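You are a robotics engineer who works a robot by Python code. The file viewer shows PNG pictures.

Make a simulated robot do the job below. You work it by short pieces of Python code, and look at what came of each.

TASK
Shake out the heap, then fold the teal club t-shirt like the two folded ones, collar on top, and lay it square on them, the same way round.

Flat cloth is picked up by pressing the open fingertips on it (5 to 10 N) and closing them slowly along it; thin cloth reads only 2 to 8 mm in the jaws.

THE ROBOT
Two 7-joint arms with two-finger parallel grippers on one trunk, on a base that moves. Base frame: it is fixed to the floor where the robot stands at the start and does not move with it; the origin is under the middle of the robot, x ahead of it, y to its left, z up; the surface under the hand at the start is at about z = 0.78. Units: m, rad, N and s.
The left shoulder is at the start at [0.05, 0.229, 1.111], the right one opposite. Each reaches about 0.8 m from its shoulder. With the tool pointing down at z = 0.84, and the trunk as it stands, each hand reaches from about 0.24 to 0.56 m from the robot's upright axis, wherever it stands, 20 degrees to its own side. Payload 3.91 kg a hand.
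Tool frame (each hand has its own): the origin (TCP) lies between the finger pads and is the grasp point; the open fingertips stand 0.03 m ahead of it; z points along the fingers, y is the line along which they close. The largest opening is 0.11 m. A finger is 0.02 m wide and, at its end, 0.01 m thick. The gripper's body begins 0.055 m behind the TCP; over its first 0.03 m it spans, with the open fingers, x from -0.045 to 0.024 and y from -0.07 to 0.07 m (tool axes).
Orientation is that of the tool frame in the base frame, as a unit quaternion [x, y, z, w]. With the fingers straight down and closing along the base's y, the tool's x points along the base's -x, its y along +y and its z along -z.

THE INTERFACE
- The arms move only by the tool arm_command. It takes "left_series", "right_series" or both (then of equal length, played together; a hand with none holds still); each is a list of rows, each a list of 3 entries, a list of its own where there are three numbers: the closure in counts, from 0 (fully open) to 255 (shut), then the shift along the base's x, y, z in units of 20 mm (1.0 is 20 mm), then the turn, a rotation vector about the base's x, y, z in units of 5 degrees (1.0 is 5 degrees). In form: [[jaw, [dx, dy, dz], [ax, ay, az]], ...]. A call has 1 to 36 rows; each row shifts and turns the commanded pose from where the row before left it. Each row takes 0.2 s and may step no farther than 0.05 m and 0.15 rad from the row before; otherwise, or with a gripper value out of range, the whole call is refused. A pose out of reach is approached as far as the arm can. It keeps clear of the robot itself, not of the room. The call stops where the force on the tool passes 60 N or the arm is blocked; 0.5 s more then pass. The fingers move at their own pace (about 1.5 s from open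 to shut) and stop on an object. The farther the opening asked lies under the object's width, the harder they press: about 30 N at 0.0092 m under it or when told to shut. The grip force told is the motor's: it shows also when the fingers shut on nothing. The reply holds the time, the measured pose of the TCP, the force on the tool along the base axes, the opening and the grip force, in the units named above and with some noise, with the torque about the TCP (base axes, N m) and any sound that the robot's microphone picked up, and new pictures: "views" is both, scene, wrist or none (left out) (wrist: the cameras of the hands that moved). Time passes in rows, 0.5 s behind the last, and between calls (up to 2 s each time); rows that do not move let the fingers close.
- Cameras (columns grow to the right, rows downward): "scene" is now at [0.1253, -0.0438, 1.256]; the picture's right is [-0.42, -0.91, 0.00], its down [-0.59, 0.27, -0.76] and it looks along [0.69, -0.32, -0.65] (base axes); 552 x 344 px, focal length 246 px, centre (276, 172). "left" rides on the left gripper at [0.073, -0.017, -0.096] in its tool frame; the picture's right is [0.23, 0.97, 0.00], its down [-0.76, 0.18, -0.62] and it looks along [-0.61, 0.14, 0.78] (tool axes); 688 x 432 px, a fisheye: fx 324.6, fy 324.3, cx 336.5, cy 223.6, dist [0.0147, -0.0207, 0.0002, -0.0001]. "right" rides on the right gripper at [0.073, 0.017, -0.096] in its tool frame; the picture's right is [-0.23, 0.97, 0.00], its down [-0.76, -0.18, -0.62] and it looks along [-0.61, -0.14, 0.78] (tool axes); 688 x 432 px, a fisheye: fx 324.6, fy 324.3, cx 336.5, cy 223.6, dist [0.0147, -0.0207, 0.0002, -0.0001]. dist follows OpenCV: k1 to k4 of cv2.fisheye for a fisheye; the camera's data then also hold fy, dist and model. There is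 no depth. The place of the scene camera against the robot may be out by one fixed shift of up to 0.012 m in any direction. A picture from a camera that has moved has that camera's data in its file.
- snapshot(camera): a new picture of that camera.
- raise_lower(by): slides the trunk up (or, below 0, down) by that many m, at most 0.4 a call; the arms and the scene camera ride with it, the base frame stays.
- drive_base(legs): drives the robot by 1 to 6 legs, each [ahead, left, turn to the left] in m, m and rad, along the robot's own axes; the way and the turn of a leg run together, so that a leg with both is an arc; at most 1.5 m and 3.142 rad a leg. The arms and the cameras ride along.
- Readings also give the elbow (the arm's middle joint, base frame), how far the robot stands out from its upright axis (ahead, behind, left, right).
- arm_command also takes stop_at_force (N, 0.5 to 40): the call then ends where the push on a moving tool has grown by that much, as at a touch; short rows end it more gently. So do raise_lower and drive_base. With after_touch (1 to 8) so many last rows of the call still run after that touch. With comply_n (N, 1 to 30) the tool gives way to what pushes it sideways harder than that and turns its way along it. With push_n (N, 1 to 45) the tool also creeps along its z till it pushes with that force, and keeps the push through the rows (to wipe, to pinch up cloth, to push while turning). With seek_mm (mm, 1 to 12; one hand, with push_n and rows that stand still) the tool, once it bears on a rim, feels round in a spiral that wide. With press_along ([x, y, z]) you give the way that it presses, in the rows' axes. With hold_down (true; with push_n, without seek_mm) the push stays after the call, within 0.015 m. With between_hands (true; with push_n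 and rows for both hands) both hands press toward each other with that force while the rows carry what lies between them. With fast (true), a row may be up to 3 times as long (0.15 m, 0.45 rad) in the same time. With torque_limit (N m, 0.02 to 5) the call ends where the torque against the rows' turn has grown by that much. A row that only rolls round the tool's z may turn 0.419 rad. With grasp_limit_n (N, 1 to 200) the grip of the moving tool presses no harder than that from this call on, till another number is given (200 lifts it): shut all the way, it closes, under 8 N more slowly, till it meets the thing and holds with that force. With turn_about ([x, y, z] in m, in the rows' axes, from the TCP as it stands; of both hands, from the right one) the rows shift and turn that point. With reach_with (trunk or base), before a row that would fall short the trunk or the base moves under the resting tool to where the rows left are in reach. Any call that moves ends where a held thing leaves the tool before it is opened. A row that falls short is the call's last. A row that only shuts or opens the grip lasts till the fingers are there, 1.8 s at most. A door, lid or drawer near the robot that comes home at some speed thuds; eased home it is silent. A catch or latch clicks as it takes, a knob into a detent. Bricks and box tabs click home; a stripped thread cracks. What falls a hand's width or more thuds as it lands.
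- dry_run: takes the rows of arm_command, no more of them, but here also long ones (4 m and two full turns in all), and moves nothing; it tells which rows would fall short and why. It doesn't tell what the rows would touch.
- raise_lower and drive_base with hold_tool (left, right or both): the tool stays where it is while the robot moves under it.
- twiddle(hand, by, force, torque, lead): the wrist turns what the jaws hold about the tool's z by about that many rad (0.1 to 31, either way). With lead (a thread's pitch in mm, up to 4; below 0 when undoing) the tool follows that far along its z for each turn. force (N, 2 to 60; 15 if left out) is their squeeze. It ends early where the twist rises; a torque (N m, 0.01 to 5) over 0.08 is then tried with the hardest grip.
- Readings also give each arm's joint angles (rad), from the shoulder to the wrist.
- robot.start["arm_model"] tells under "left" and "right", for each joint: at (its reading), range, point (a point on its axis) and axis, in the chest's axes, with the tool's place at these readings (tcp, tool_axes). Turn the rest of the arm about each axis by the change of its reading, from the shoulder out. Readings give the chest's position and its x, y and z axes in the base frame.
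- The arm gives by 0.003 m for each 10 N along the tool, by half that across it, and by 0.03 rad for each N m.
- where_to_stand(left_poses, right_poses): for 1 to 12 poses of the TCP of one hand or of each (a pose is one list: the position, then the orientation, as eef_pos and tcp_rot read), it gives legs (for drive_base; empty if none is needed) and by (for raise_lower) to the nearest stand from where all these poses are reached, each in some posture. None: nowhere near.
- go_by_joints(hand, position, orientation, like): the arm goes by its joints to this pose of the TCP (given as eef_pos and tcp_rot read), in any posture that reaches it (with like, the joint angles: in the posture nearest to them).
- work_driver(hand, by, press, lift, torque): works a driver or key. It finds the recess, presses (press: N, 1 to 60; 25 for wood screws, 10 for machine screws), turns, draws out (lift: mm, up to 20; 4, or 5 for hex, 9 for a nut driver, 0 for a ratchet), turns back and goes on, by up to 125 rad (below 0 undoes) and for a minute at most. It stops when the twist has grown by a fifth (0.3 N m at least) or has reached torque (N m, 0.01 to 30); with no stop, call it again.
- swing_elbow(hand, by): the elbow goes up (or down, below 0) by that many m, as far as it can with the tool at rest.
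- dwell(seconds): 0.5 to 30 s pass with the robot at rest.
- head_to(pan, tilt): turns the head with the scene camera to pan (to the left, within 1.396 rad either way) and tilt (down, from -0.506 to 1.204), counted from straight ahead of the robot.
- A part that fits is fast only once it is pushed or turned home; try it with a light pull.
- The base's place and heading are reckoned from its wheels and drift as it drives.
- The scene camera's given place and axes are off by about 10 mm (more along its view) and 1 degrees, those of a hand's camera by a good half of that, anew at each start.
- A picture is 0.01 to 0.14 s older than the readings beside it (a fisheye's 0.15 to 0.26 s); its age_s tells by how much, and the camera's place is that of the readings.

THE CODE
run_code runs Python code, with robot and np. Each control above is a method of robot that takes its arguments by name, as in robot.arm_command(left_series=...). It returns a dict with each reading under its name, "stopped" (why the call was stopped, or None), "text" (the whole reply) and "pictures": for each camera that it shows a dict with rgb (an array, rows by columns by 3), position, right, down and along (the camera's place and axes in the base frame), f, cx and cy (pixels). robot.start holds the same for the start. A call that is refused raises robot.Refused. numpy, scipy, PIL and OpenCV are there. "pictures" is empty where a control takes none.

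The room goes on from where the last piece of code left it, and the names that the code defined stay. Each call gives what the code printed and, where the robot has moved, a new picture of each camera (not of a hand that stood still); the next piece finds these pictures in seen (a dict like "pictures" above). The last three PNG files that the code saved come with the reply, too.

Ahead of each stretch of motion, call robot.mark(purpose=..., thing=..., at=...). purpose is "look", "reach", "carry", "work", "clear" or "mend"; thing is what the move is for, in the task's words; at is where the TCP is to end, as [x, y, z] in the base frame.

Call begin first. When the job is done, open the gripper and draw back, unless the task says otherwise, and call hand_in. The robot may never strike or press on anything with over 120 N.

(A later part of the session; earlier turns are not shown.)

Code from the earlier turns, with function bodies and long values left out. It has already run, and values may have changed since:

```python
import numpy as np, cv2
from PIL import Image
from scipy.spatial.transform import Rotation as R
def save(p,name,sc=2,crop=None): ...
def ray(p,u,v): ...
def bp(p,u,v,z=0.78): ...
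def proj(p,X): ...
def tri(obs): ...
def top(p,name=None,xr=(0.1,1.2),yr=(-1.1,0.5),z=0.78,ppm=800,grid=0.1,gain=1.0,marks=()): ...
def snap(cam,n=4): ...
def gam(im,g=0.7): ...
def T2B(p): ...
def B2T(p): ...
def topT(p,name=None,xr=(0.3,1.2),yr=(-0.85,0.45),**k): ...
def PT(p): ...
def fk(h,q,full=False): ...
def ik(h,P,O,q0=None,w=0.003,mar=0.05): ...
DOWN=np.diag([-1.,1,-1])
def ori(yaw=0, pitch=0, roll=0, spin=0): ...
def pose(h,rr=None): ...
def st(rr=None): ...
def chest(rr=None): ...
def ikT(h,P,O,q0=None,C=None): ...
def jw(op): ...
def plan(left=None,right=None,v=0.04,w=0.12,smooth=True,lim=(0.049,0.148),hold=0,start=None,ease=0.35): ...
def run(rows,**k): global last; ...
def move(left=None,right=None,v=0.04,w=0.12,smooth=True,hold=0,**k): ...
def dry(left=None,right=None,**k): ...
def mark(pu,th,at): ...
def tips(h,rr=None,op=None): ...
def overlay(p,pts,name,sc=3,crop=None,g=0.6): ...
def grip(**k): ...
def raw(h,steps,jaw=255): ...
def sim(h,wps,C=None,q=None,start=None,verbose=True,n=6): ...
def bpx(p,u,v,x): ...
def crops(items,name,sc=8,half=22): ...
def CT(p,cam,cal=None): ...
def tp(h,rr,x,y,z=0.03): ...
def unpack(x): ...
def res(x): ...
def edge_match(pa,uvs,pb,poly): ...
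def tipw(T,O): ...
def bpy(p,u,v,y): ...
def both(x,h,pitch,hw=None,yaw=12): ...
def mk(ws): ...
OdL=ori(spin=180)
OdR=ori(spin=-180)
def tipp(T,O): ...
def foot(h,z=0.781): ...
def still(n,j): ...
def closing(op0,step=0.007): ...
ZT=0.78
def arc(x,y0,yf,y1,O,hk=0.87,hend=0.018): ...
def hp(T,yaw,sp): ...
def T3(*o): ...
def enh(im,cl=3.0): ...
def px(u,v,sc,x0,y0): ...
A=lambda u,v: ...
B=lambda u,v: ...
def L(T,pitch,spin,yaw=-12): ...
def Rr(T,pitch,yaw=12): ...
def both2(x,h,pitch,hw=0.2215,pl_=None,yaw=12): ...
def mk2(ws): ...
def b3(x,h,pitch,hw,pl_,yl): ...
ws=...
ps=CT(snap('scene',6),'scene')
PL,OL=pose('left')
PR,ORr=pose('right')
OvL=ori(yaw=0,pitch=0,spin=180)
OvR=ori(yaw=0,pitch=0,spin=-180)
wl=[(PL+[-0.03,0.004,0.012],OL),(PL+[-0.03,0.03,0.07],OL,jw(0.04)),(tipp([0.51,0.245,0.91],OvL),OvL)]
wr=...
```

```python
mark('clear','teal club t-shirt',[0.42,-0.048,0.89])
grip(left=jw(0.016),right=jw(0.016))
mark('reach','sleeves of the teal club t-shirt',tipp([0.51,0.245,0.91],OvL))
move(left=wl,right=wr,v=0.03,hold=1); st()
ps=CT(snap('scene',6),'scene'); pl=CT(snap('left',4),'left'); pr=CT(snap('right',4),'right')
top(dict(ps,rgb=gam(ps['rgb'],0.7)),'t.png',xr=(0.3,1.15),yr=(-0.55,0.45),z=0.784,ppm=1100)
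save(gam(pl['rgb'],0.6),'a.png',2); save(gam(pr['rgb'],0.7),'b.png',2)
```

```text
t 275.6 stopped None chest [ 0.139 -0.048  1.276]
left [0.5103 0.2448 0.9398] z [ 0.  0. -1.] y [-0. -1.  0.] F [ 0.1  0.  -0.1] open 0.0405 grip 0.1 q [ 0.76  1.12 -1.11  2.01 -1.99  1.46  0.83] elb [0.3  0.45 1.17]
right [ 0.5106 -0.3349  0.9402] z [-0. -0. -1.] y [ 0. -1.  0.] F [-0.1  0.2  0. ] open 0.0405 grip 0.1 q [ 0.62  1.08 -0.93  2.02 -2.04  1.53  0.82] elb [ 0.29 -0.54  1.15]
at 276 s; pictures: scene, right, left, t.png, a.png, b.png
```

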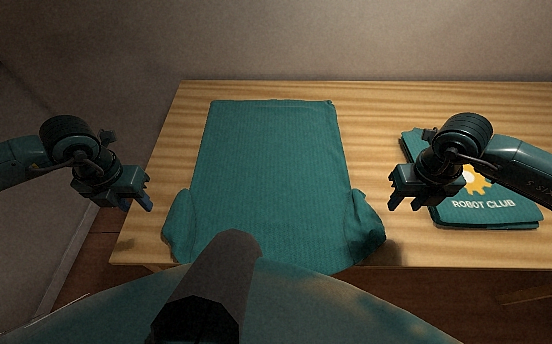

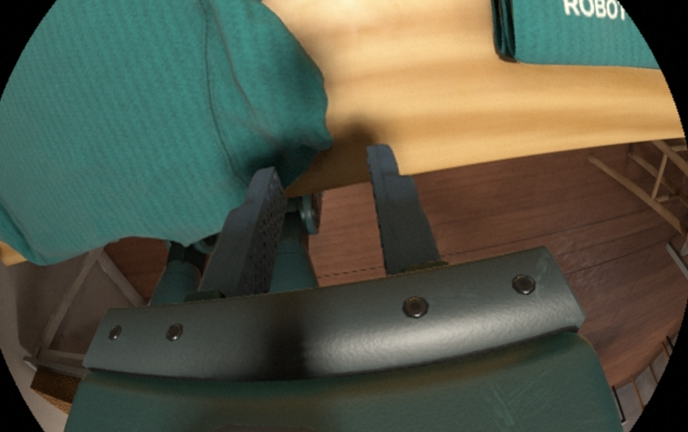

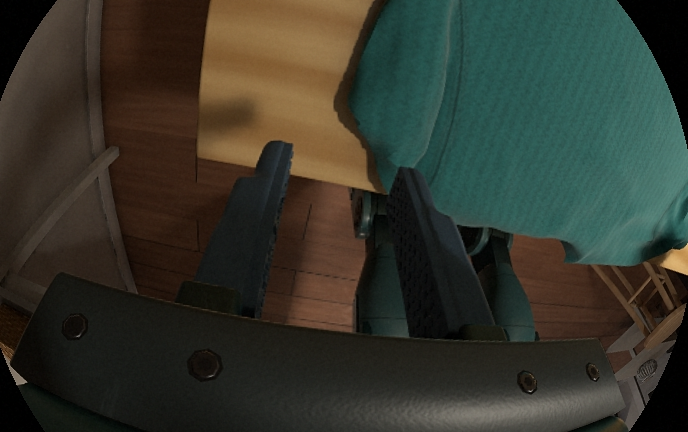

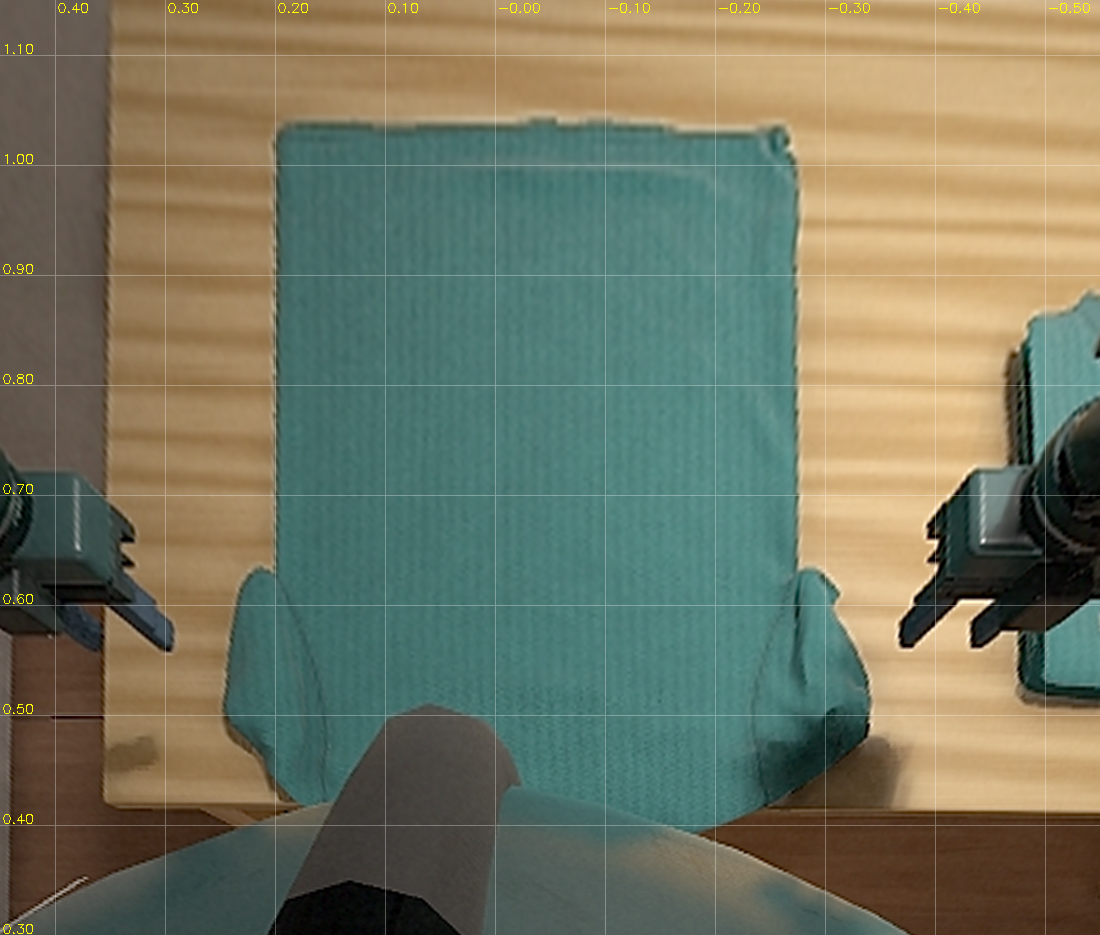

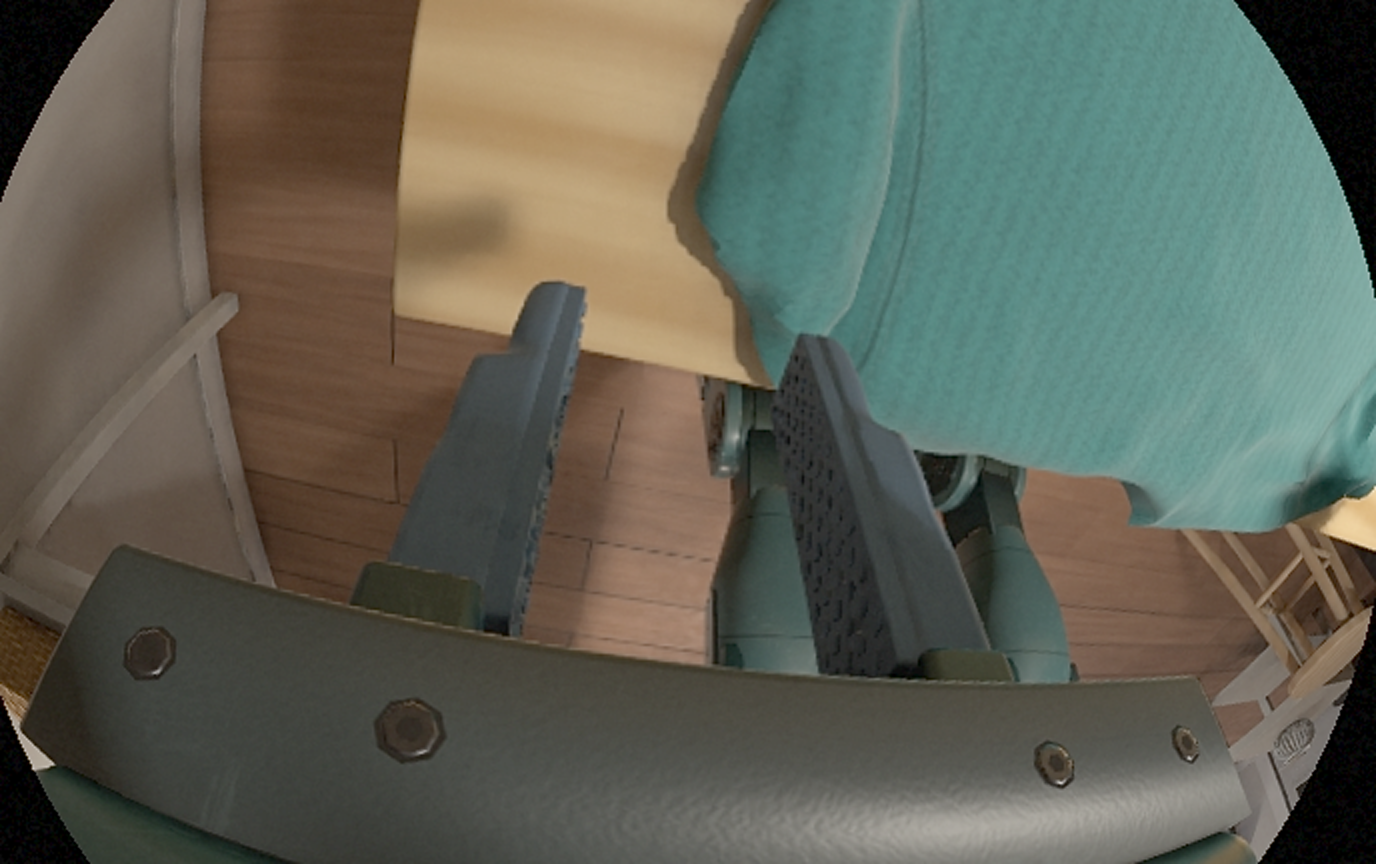

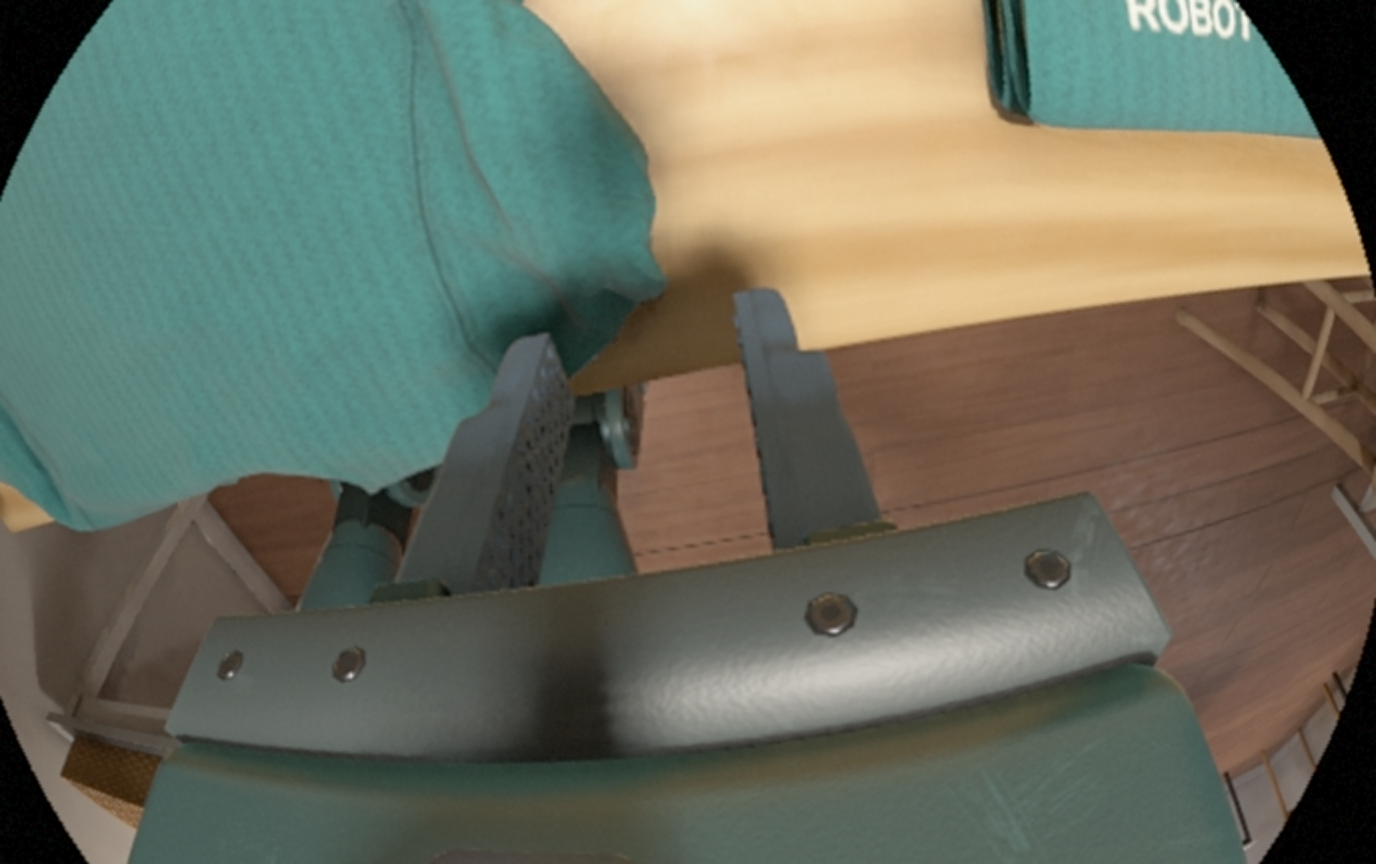

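```python
import glob,os,re
ps60,pl60,pr60=ps,pl,pr
fs=sorted(glob.glob('*.png'),key=os.path.getmtime); print(os.getcwd(),fs)
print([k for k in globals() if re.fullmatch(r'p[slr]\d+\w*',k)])
```

```text
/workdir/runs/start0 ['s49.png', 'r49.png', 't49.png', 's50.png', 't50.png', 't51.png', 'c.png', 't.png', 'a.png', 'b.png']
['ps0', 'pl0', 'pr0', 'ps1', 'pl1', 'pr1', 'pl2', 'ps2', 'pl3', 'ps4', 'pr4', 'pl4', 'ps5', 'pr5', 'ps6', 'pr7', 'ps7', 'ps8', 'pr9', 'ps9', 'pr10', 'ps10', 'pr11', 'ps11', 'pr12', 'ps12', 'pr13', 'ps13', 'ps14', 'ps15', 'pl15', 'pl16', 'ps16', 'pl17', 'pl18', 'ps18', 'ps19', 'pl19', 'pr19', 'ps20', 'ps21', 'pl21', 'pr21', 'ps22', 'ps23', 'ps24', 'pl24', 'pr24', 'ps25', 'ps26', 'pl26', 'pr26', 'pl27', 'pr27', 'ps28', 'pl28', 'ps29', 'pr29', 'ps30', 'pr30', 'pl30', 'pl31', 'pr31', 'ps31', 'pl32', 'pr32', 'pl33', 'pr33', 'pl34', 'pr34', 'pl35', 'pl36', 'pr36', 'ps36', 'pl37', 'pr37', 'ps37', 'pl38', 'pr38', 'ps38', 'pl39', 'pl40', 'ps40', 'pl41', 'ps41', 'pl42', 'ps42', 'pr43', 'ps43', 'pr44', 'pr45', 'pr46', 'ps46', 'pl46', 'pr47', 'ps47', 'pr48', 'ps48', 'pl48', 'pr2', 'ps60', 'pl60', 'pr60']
at 276 s; pictures: none, as the robot has not moved
```

```python
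ims=[]
for k in('ps26','ps28','ps29','ps31','ps36','ps43'):
    p=globals()[k]
    try: ims.append(top(dict(p,rgb=gam(p['rgb'],0.7)),None,xr=(0.38,0.85),yr=(-0.5,0.4),z=0.786,ppm=800))
    except Exception as e: print(k,e)
Image.fromarray(np.vstack([np.hstack(ims[i:i+2]) for i in(0,2,4)])).save('a.png')
ims=[gam(globals()[k]['rgb'],0.7) for k in('pl28','pr29','pl30','pr43')]
Image.fromarray(np.vstack([np.hstack(ims[i:i+2]) for i in(0,2)])).save('b.png')
```

```text
at 276 s; pictures: a.png, b.png
```

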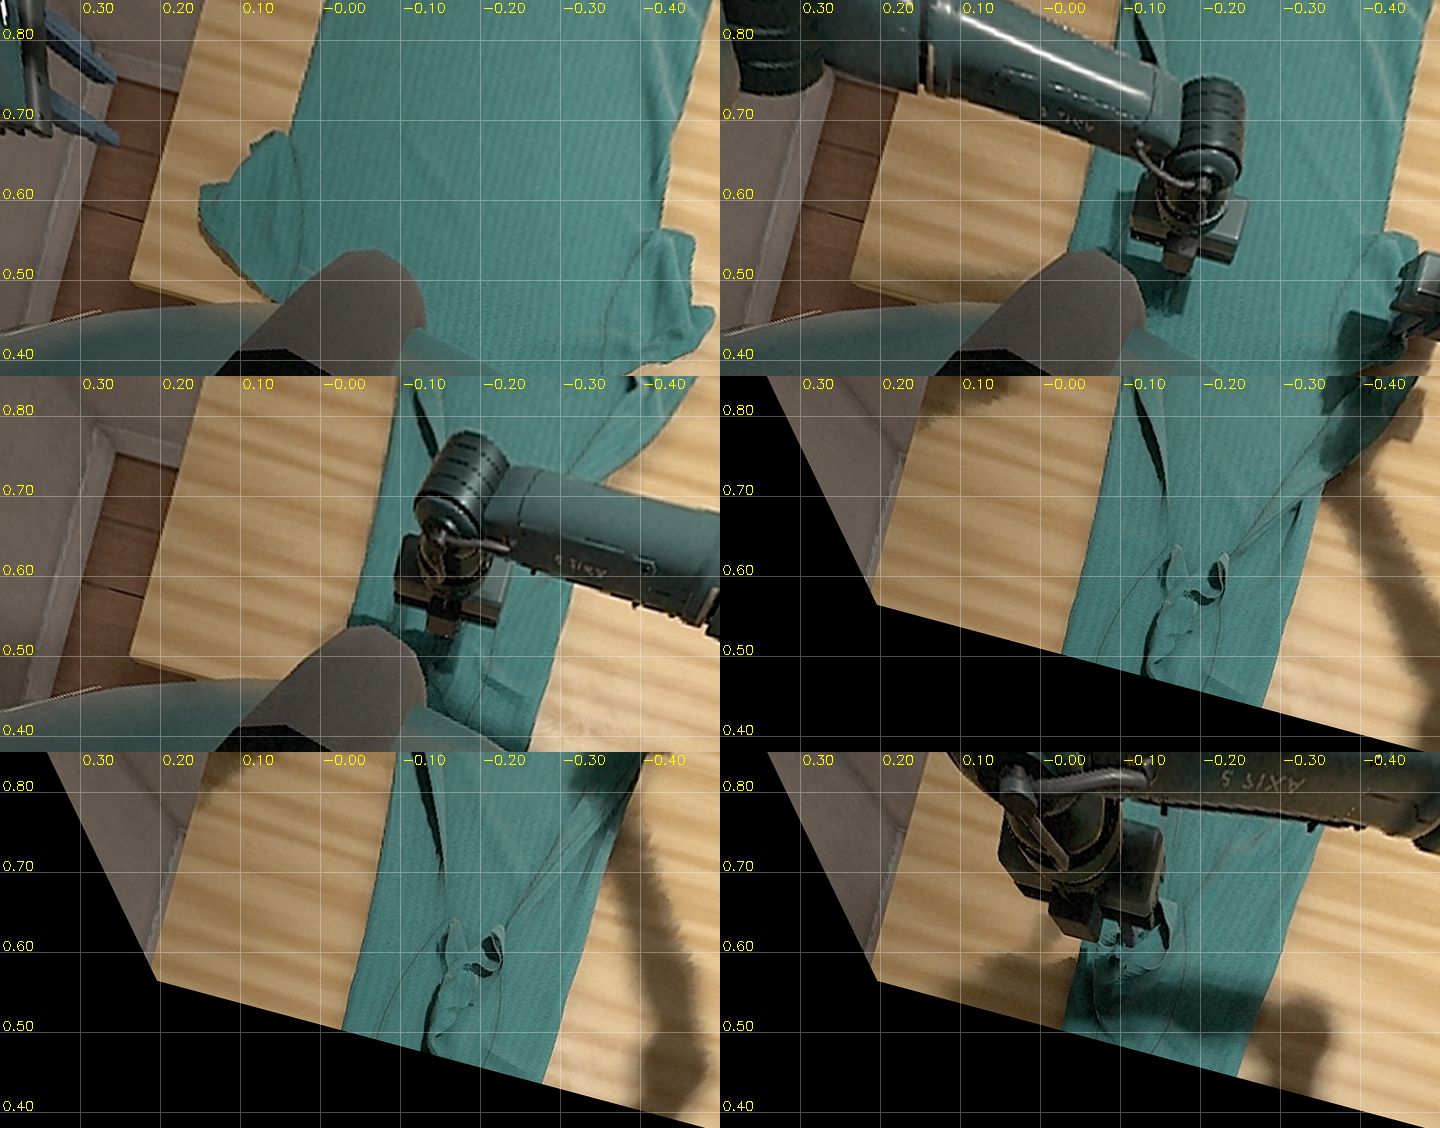

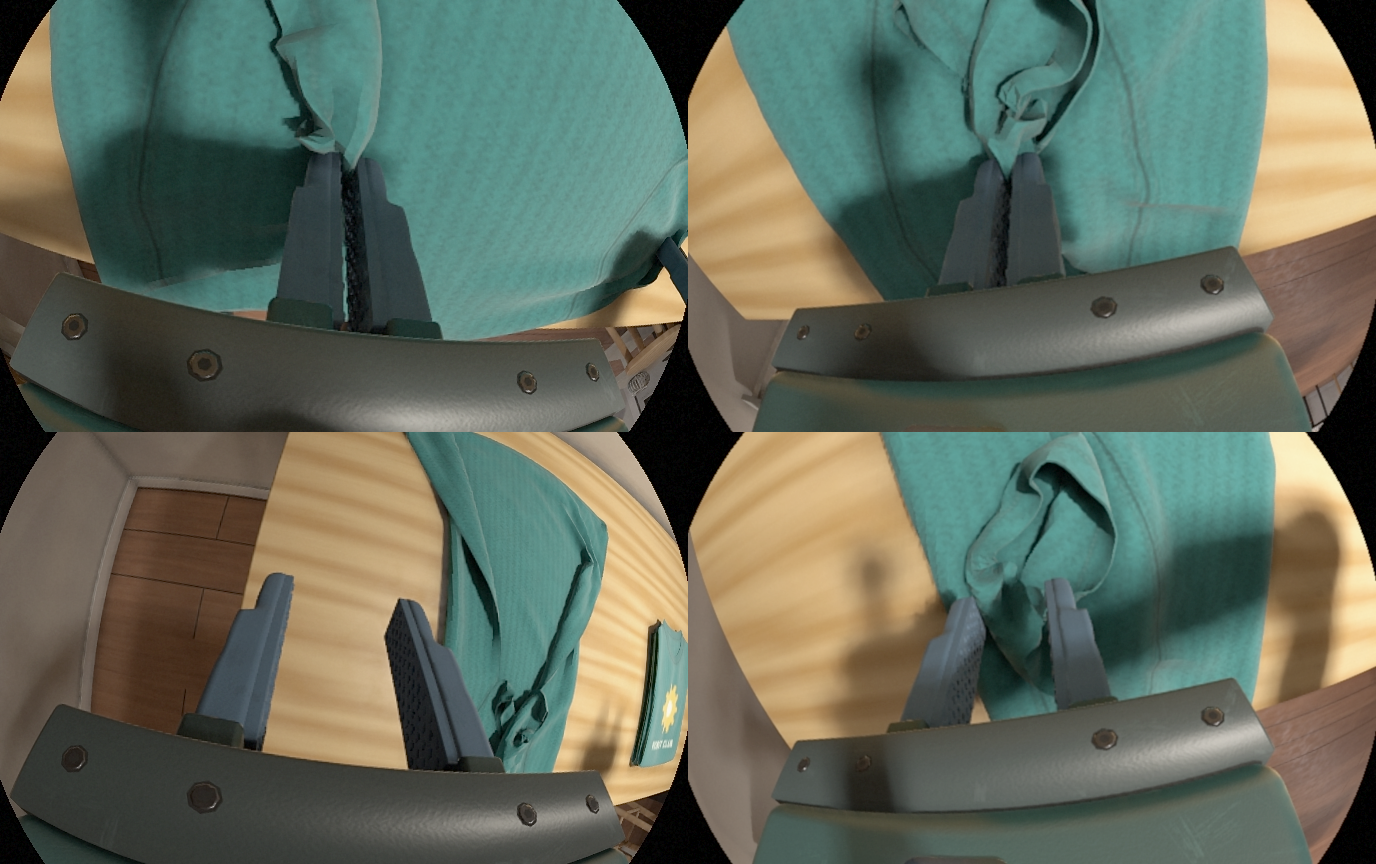

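```python
a=top(dict(pl,rgb=enh(gam(pl['rgb'],0.6),2)),None,xr=(0.36,0.68),yr=(0.08,0.33),z=0.793,ppm=2500,grid=0.05)
b=top(dict(pr,rgb=enh(gam(pr['rgb'],0.7),2)),None,xr=(0.36,0.68),yr=(-0.42,-0.17),z=0.793,ppm=2500,grid=0.05)
Image.fromarray(np.hstack([a,b])).save('a.png')
ps=CT(snap('scene',12),'scene')
a=top(dict(ps,rgb=enh(gam(ps['rgb'],0.6),2)),None,xr=(0.36,0.68),yr=(0.08,0.33),z=0.793,ppm=2500,grid=0.05)
b=top(dict(ps,rgb=enh(gam(ps['rgb'],0.7),2)),None,xr=(0.36,0.68),yr=(-0.42,-0.17),z=0.793,ppm=2500,grid=0.05)
Image.fromarray(np.hstack([a,b])).save('b.png')
```

```text
at 276 s; pictures: a.png, b.png
```

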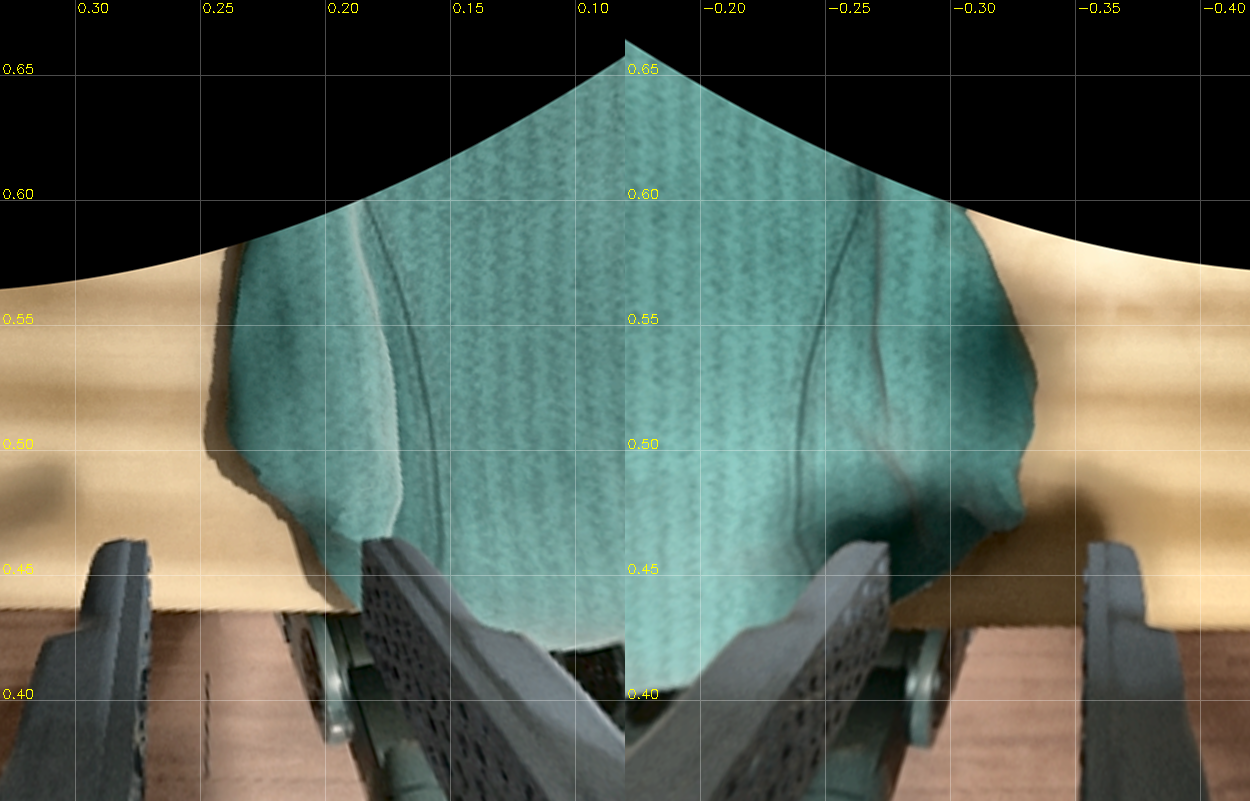

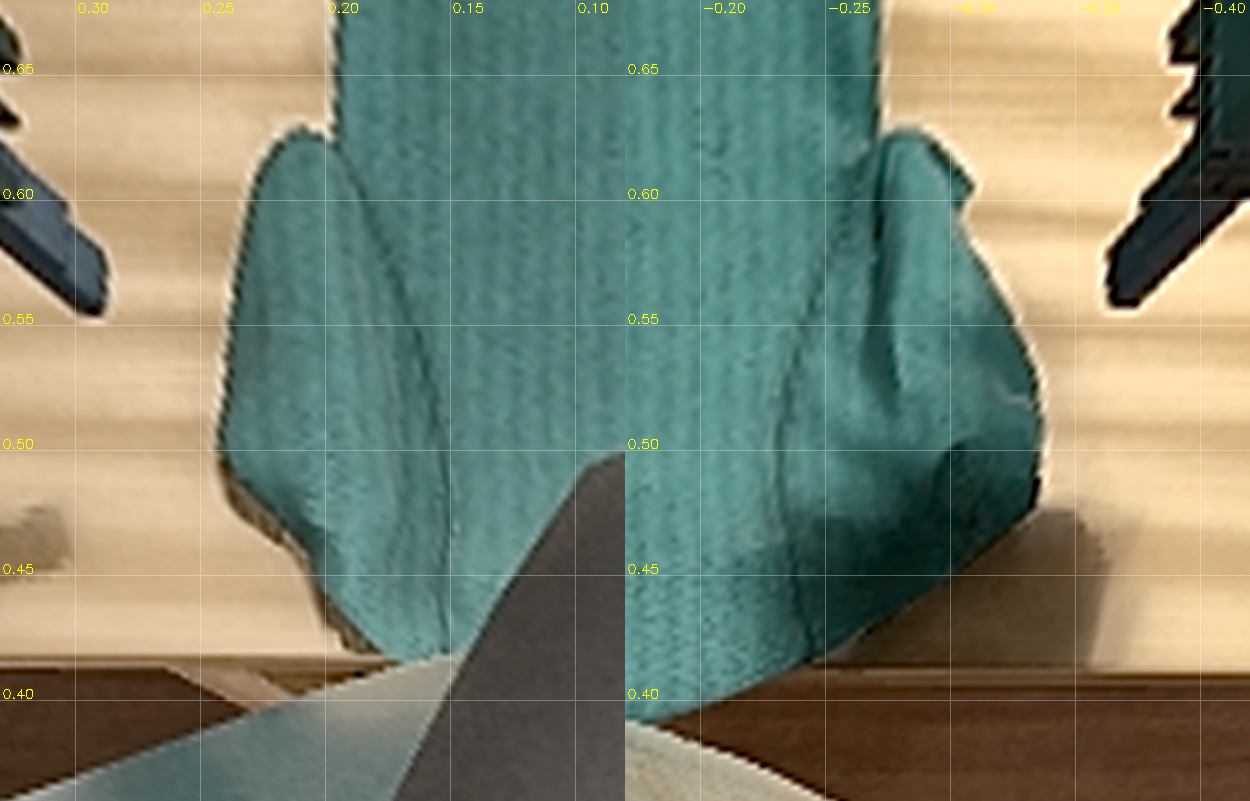

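```python
GL=np.array([0.525,0.218,0.792]); GR=np.array([0.520,-0.313,0.792])
mark('reach','sleeves of the teal club t-shirt',tipp(GL,OvL))
move(left=[(tipp(GL+[0,0.003,0.04],OvL),OvL,jw(0.056)),(tipp(GL,OvL),OvL)],right=[(tipp(GR+[0,-0.003,0.04],OvR),OvR,jw(0.056)),(tipp(GR,OvR),OvR)],v=0.025); st()
pl=CT(snap('left',3),'left'); pr=CT(snap('right',3),'right')
Image.fromarray(np.hstack([gam(pl['rgb'],0.6),gam(pr['rgb'],0.7)])).save('a.png')
```

```text
t 277.1 stopped None chest [ 0.138 -0.048  1.276]
left [0.5248 0.2179 0.8222] z [ 0.  0. -1.] y [-0. -1.  0.] F [0.4 0.1 0. ] open 0.0565 grip 0.1 q [ 0.66  0.9  -1.24  1.71 -2.18  1.26  0.81] elb [0.32 0.41 1.12]
right [ 0.5193 -0.3128  0.8218] z [-0. -0. -1.] y [ 0. -1.  0.] F [-0.3  0.   0.4] open 0.0565 grip 0.1 q [ 0.51  0.88 -1.05  1.74 -2.25  1.33  0.78] elb [ 0.3 -0.5  1.1]
at 277 s; pictures: scene, right, left, a.png
```

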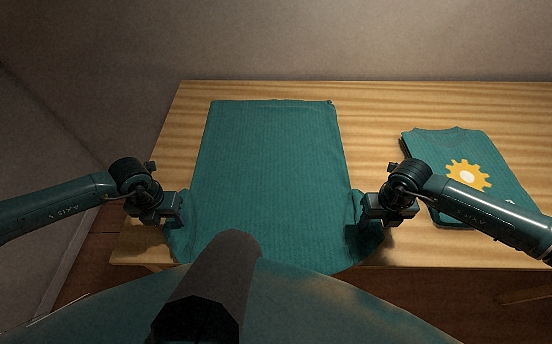

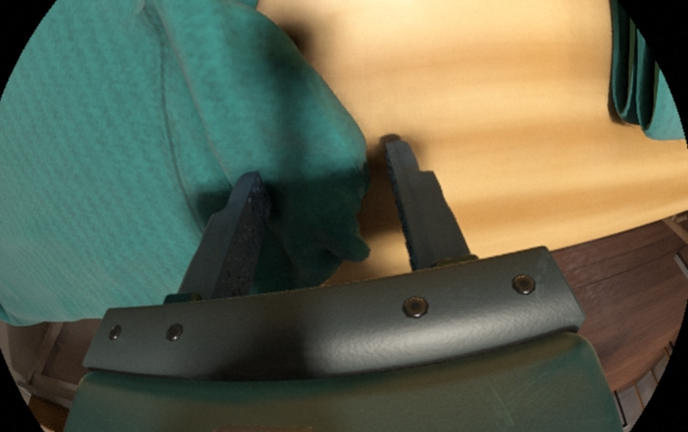

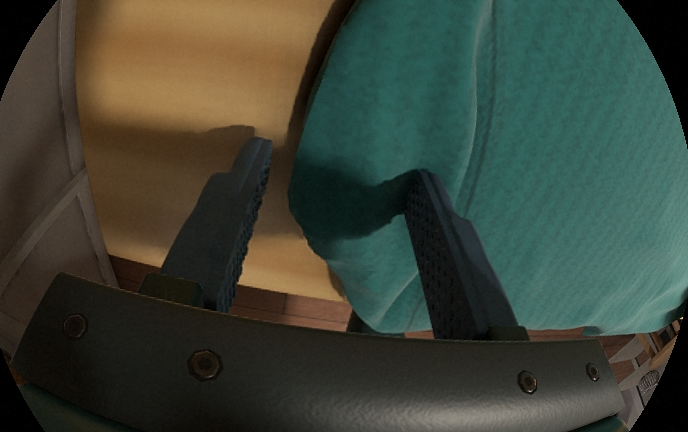

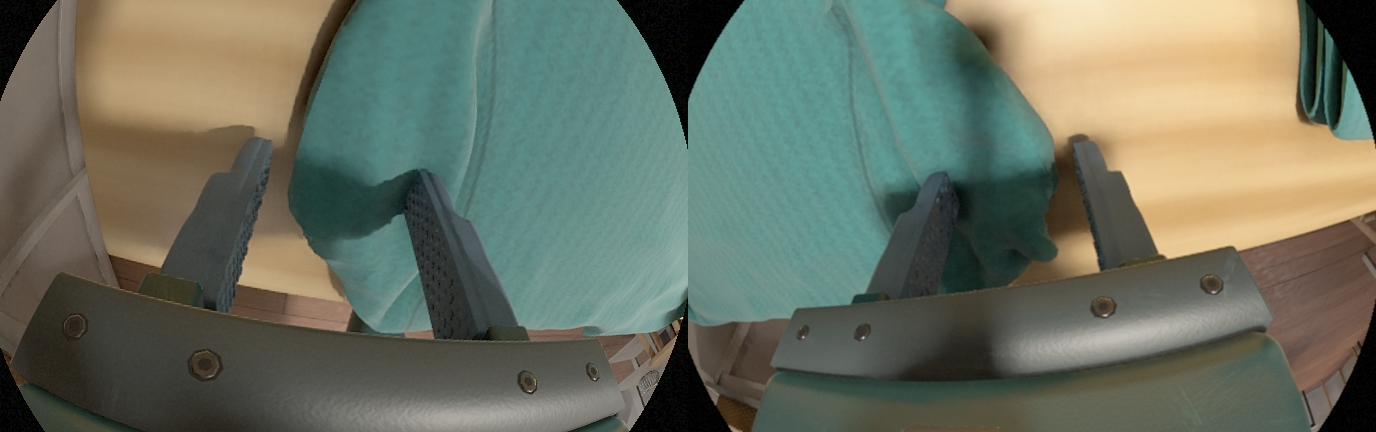

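```python
mark('work','sleeves of the teal club t-shirt (spread)',tipp([0.525,0.205,0.845],OvL))
grip(left=jw(0.002),right=jw(0.002)); st()
OL1=ori(roll=20,spin=180); OR1=ori(roll=-20,spin=-180)
print(OL1[:,2],OR1[:,2])
move(left=[(tipp([0.525,0.203,0.84],OL1),OL1)],right=[(tipp([0.52,-0.297,0.84],OR1),OR1)],v=0.02,hold=1); st()
pl=CT(snap('left',3),'left'); pr=CT(snap('right',3),'right'); ps=CT(snap('scene',6),'scene')
Image.fromarray(np.hstack([gam(pl['rgb'],0.6),gam(pr['rgb'],0.7)])).save('a.png')
save(gam(ps['rgb'],0.6),'b.png',4,(110,140,440,290))
```

```text
t 278.6 stopped None chest [ 0.138 -0.049  1.276]
left [0.5249 0.2173 0.8225] z [ 0. -0. -1.] y [-0. -1.  0.] F [ 0.3 -0.6  0.3] open 0.0035 grip 28.0 q [ 0.66  0.9  -1.24  1.71 -2.18  1.25  0.81] elb [0.32 0.41 1.12]
right [ 0.5193 -0.3129  0.8219] z [-0.  0. -1.] y [-0. -1. -0.] F [-0.1  0.3  0.6] open 0.0042 grip 29.7 q [ 0.51  0.88 -1.05  1.74 -2.24  1.33  0.78] elb [ 0.3 -0.5  1.1]
[ 0.          0.34202014 -0.93969262] [ 0.         -0.34202014 -0.93969262]
t 280.0 stopped None chest [ 0.138 -0.049  1.275]
left [0.5252 0.1931 0.8677] z [-0.    0.35 -0.94] y [ 0.01 -0.94 -0.35] F [ 0.7  0.1 -0.4] open 0.0044 grip 5.8 q [ 0.8   0.73 -1.34  1.79 -2.37  1.71  1.05] elb [0.36 0.37 1.11]
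right [ 0.5201 -0.2869  0.8679] z [-0.   -0.34 -0.94] y [-0.   -0.94  0.34] F [ 0.3  0.2 -0.1] open 0.0048 grip 7.5 q [ 0.7   0.72 -1.22  1.82 -2.42  1.76  1.02] elb [ 0.35 -0.47  1.09]
at 281 s; pictures: scene, right, left, a.png, b.png
```

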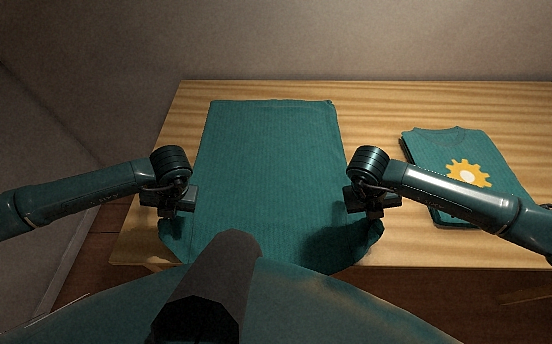

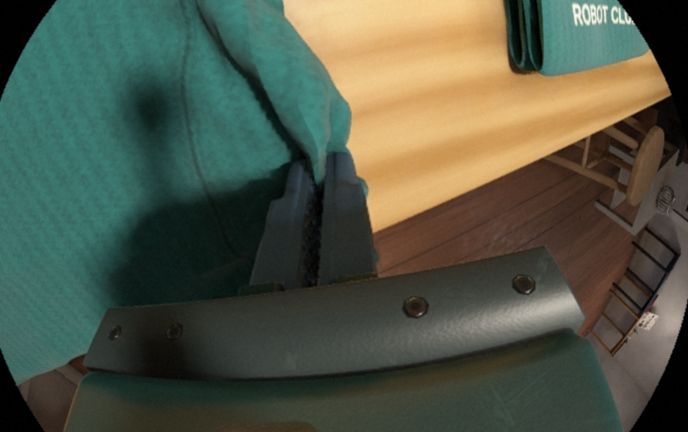

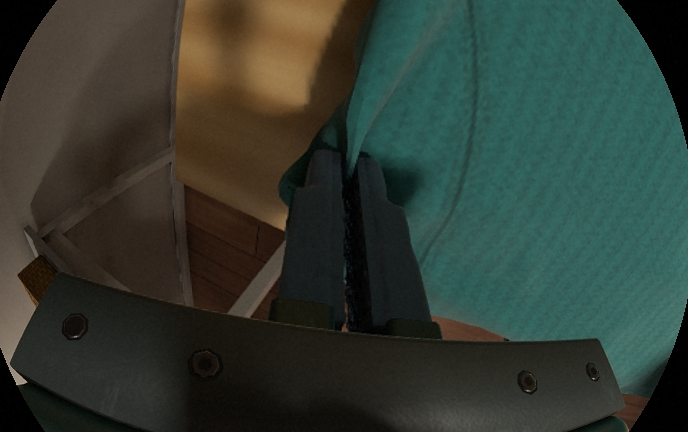

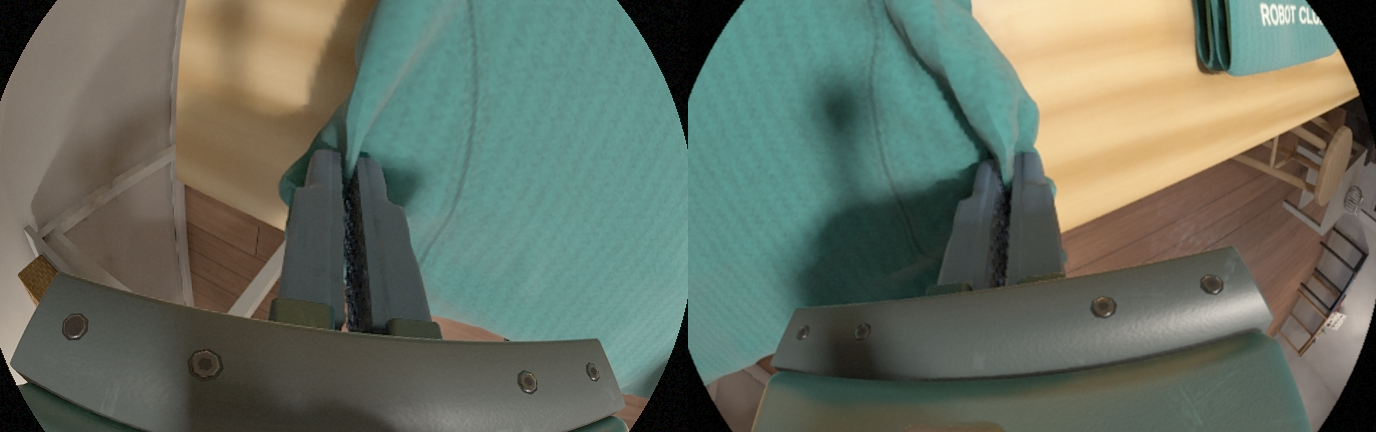

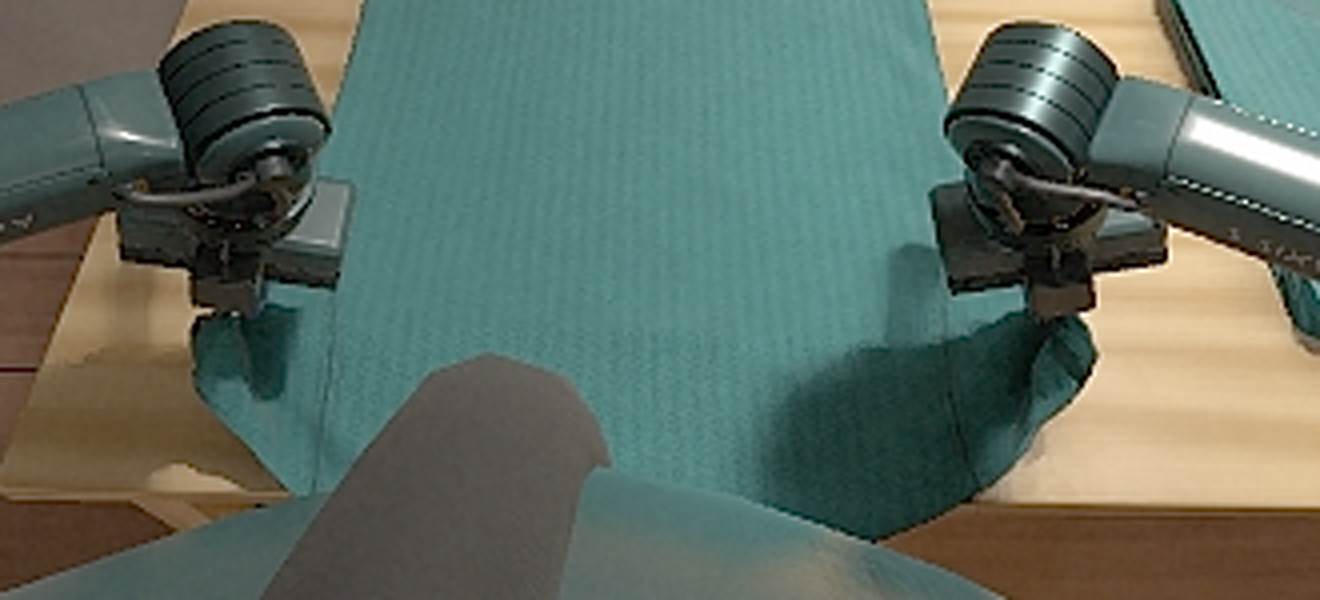

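```python
OL2=ori(roll=-12,spin=180); OR2=ori(roll=12,spin=-180)
move(left=[(tipp([0.525,0.178,0.868],OL2),OL2)],right=[(tipp([0.52,-0.272,0.868],OR2),OR2)],v=0.02,hold=1); st()
pl=CT(snap('left',4),'left'); pr=CT(snap('right',4),'right'); ps=CT(snap('scene',6),'scene')
save(np.hstack([gam(pl['rgb'],0.5)[:300,170:480],gam(pr['rgb'],0.6)[:300,190:500]]),'a.png',2.4)
save(gam(ps['rgb'],0.6),'b.png',4,(110,140,440,290))
```

```text
t 282.5 stopped None chest [ 0.138 -0.049  1.275]
left [0.5249 0.1851 0.8969] z [ 0.   -0.22 -0.98] y [ 0.   -0.98  0.22] F [ 0.  -0.1 -0.4] open 0.0042 grip 5.5 q [ 0.68  0.98 -1.1   1.88 -1.95  1.27  0.78] elb [0.31 0.43 1.14]
right [ 0.5206 -0.2782  0.8975] z [-0.    0.21 -0.98] y [-0.   -0.98 -0.21] F [-0.1  0.2 -0.3] open 0.0048 grip 8.2 q [ 0.57  0.96 -0.97  1.91 -2.    1.34  0.79] elb [ 0.3  -0.52  1.12]
at 283 s; pictures: scene, right, left, a.png, b.png
```

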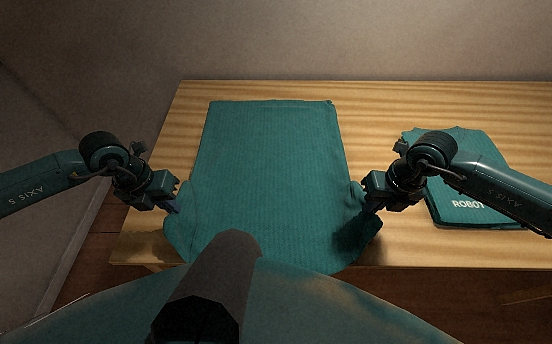

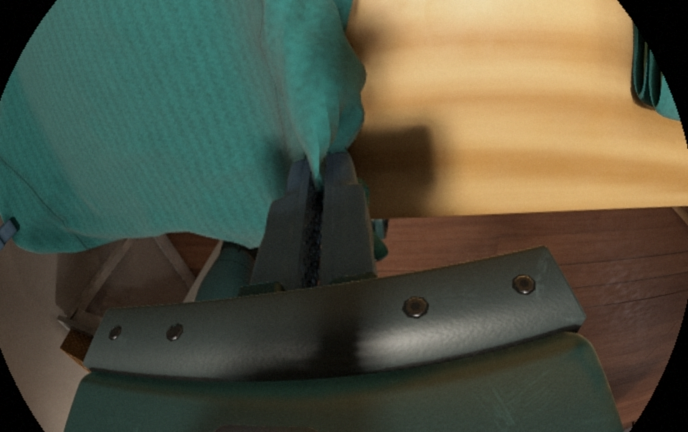

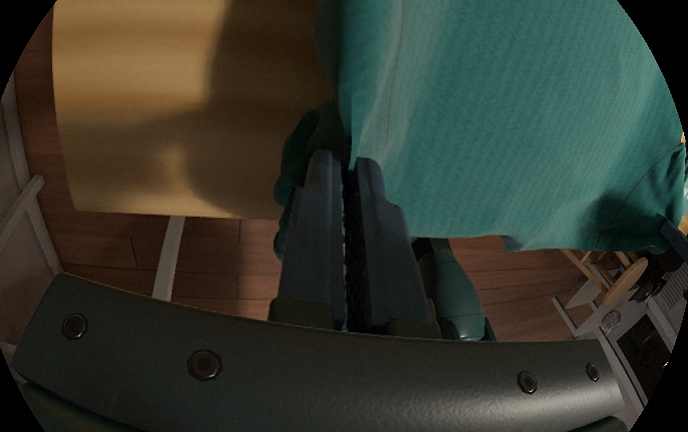

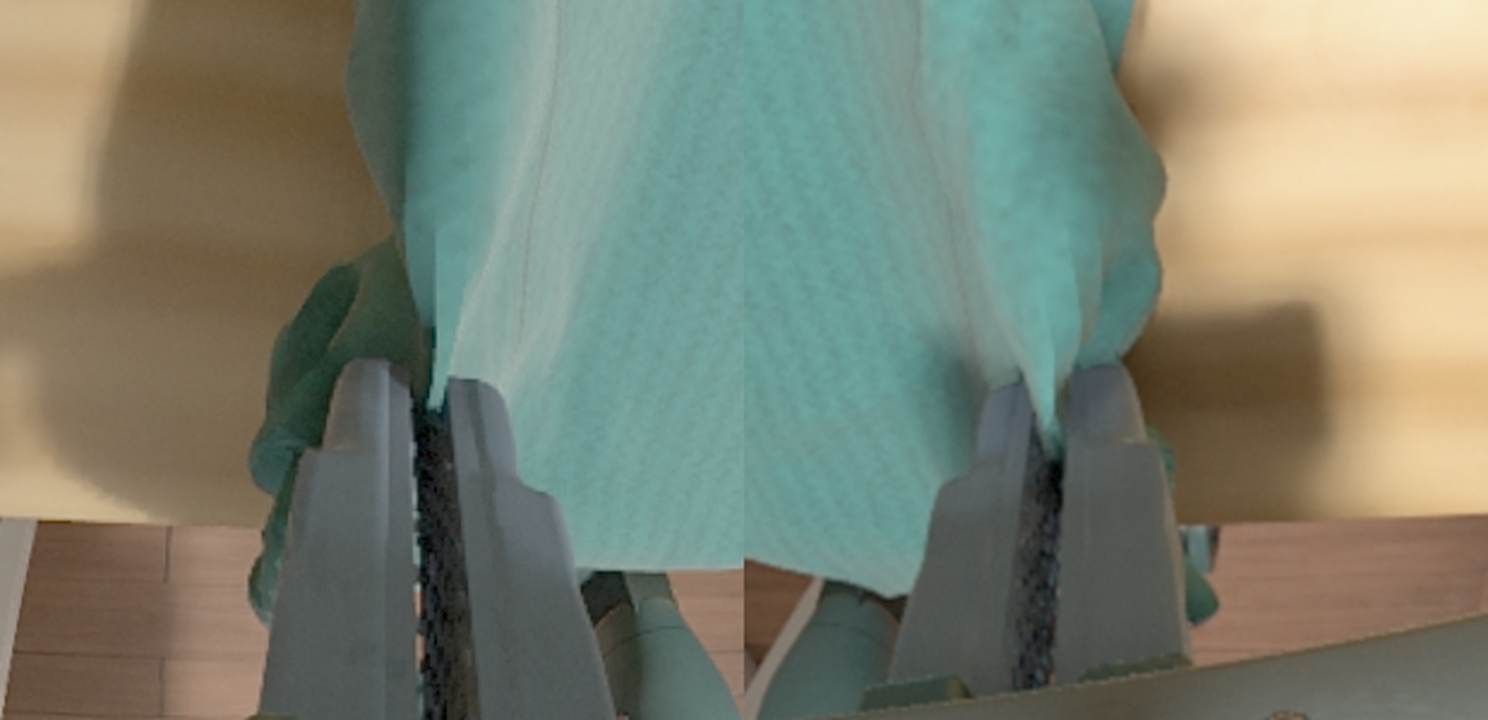

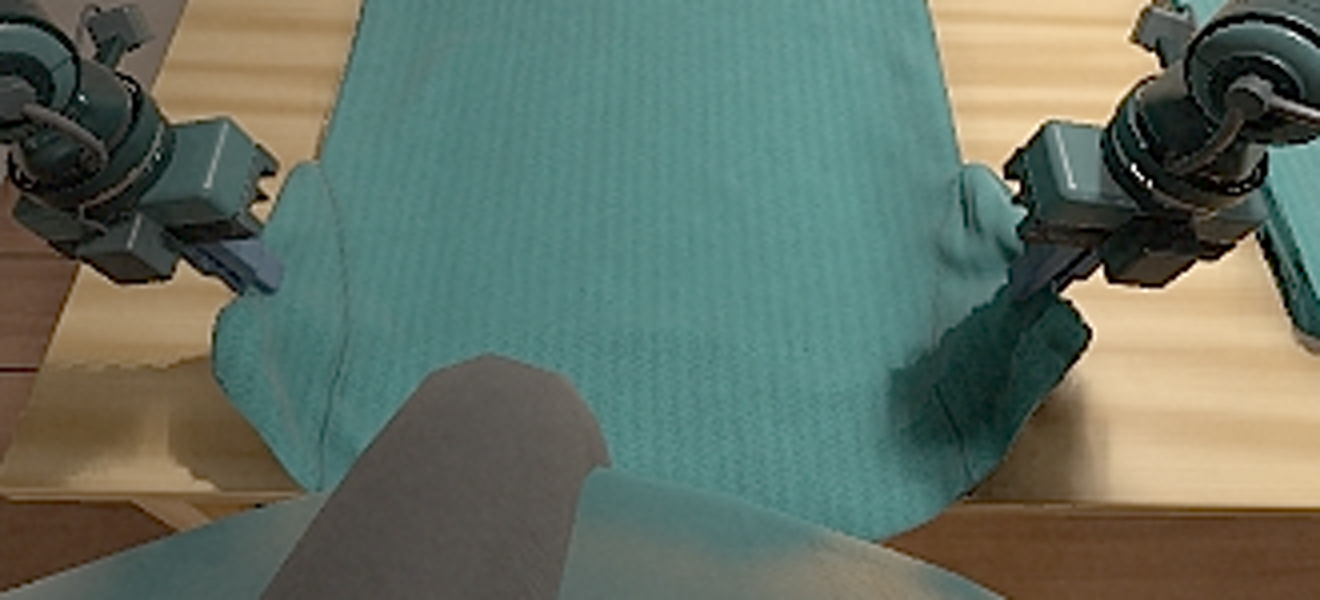

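```python
def sv(dy,h,roll):
    a=ori(roll=roll,spin=180); b=ori(roll=-roll,spin=-180)
    return (tipp([0.525,0.218+dy,ZT+h],a),a),(tipp([0.52,-0.313-dy,ZT+h],b),b)
ws=[sv(-0.022,0.066,24),sv(-0.048,0.038,30),sv(-0.05,0.022,30),sv(-0.012,0.018,24)]
wl=[w[0] for w in ws]; wr=[w[1] for w in ws]
dry(wl,wr,v=0.02)
mark('work','sleeves of the teal club t-shirt (spread)',wl[-1][0])
move(left=wl,right=wr,v=0.02,hold=1); st()
pl=CT(snap('left',4),'left'); pr=CT(snap('right',4),'right'); ps=CT(snap('scene',6),'scene')
save(np.hstack([gam(pl['rgb'],0.5)[:300,170:480],gam(pr['rgb'],0.6)[:300,190:500]]),'a.png',2.4)
save(gam(ps['rgb'],0.6),'b.png',4,(110,140,440,290))
```

```text
11 rows
every row is in reach
t 285.3 stopped None chest [ 0.138 -0.049  1.275]
left [0.525  0.1929 0.826 ] z [-0.01  0.41 -0.91] y [-0.   -0.91 -0.41] F [ 0.5  0.  -0.4] open 0.0042 grip 4.6 q [ 0.87  0.66 -1.55  1.66 -2.36  1.61  1.12] elb [0.38 0.36 1.11]
right [ 0.5203 -0.2888  0.8251] z [-0.   -0.4  -0.92] y [-0.   -0.92  0.4 ] F [0.2 0.1 0.3] open 0.0046 grip 7.5 q [ 0.82  0.68 -1.49  1.69 -2.4   1.63  1.12] elb [ 0.38 -0.45  1.1 ]
at 285 s; pictures: scene, right, left, a.png, b.png
```

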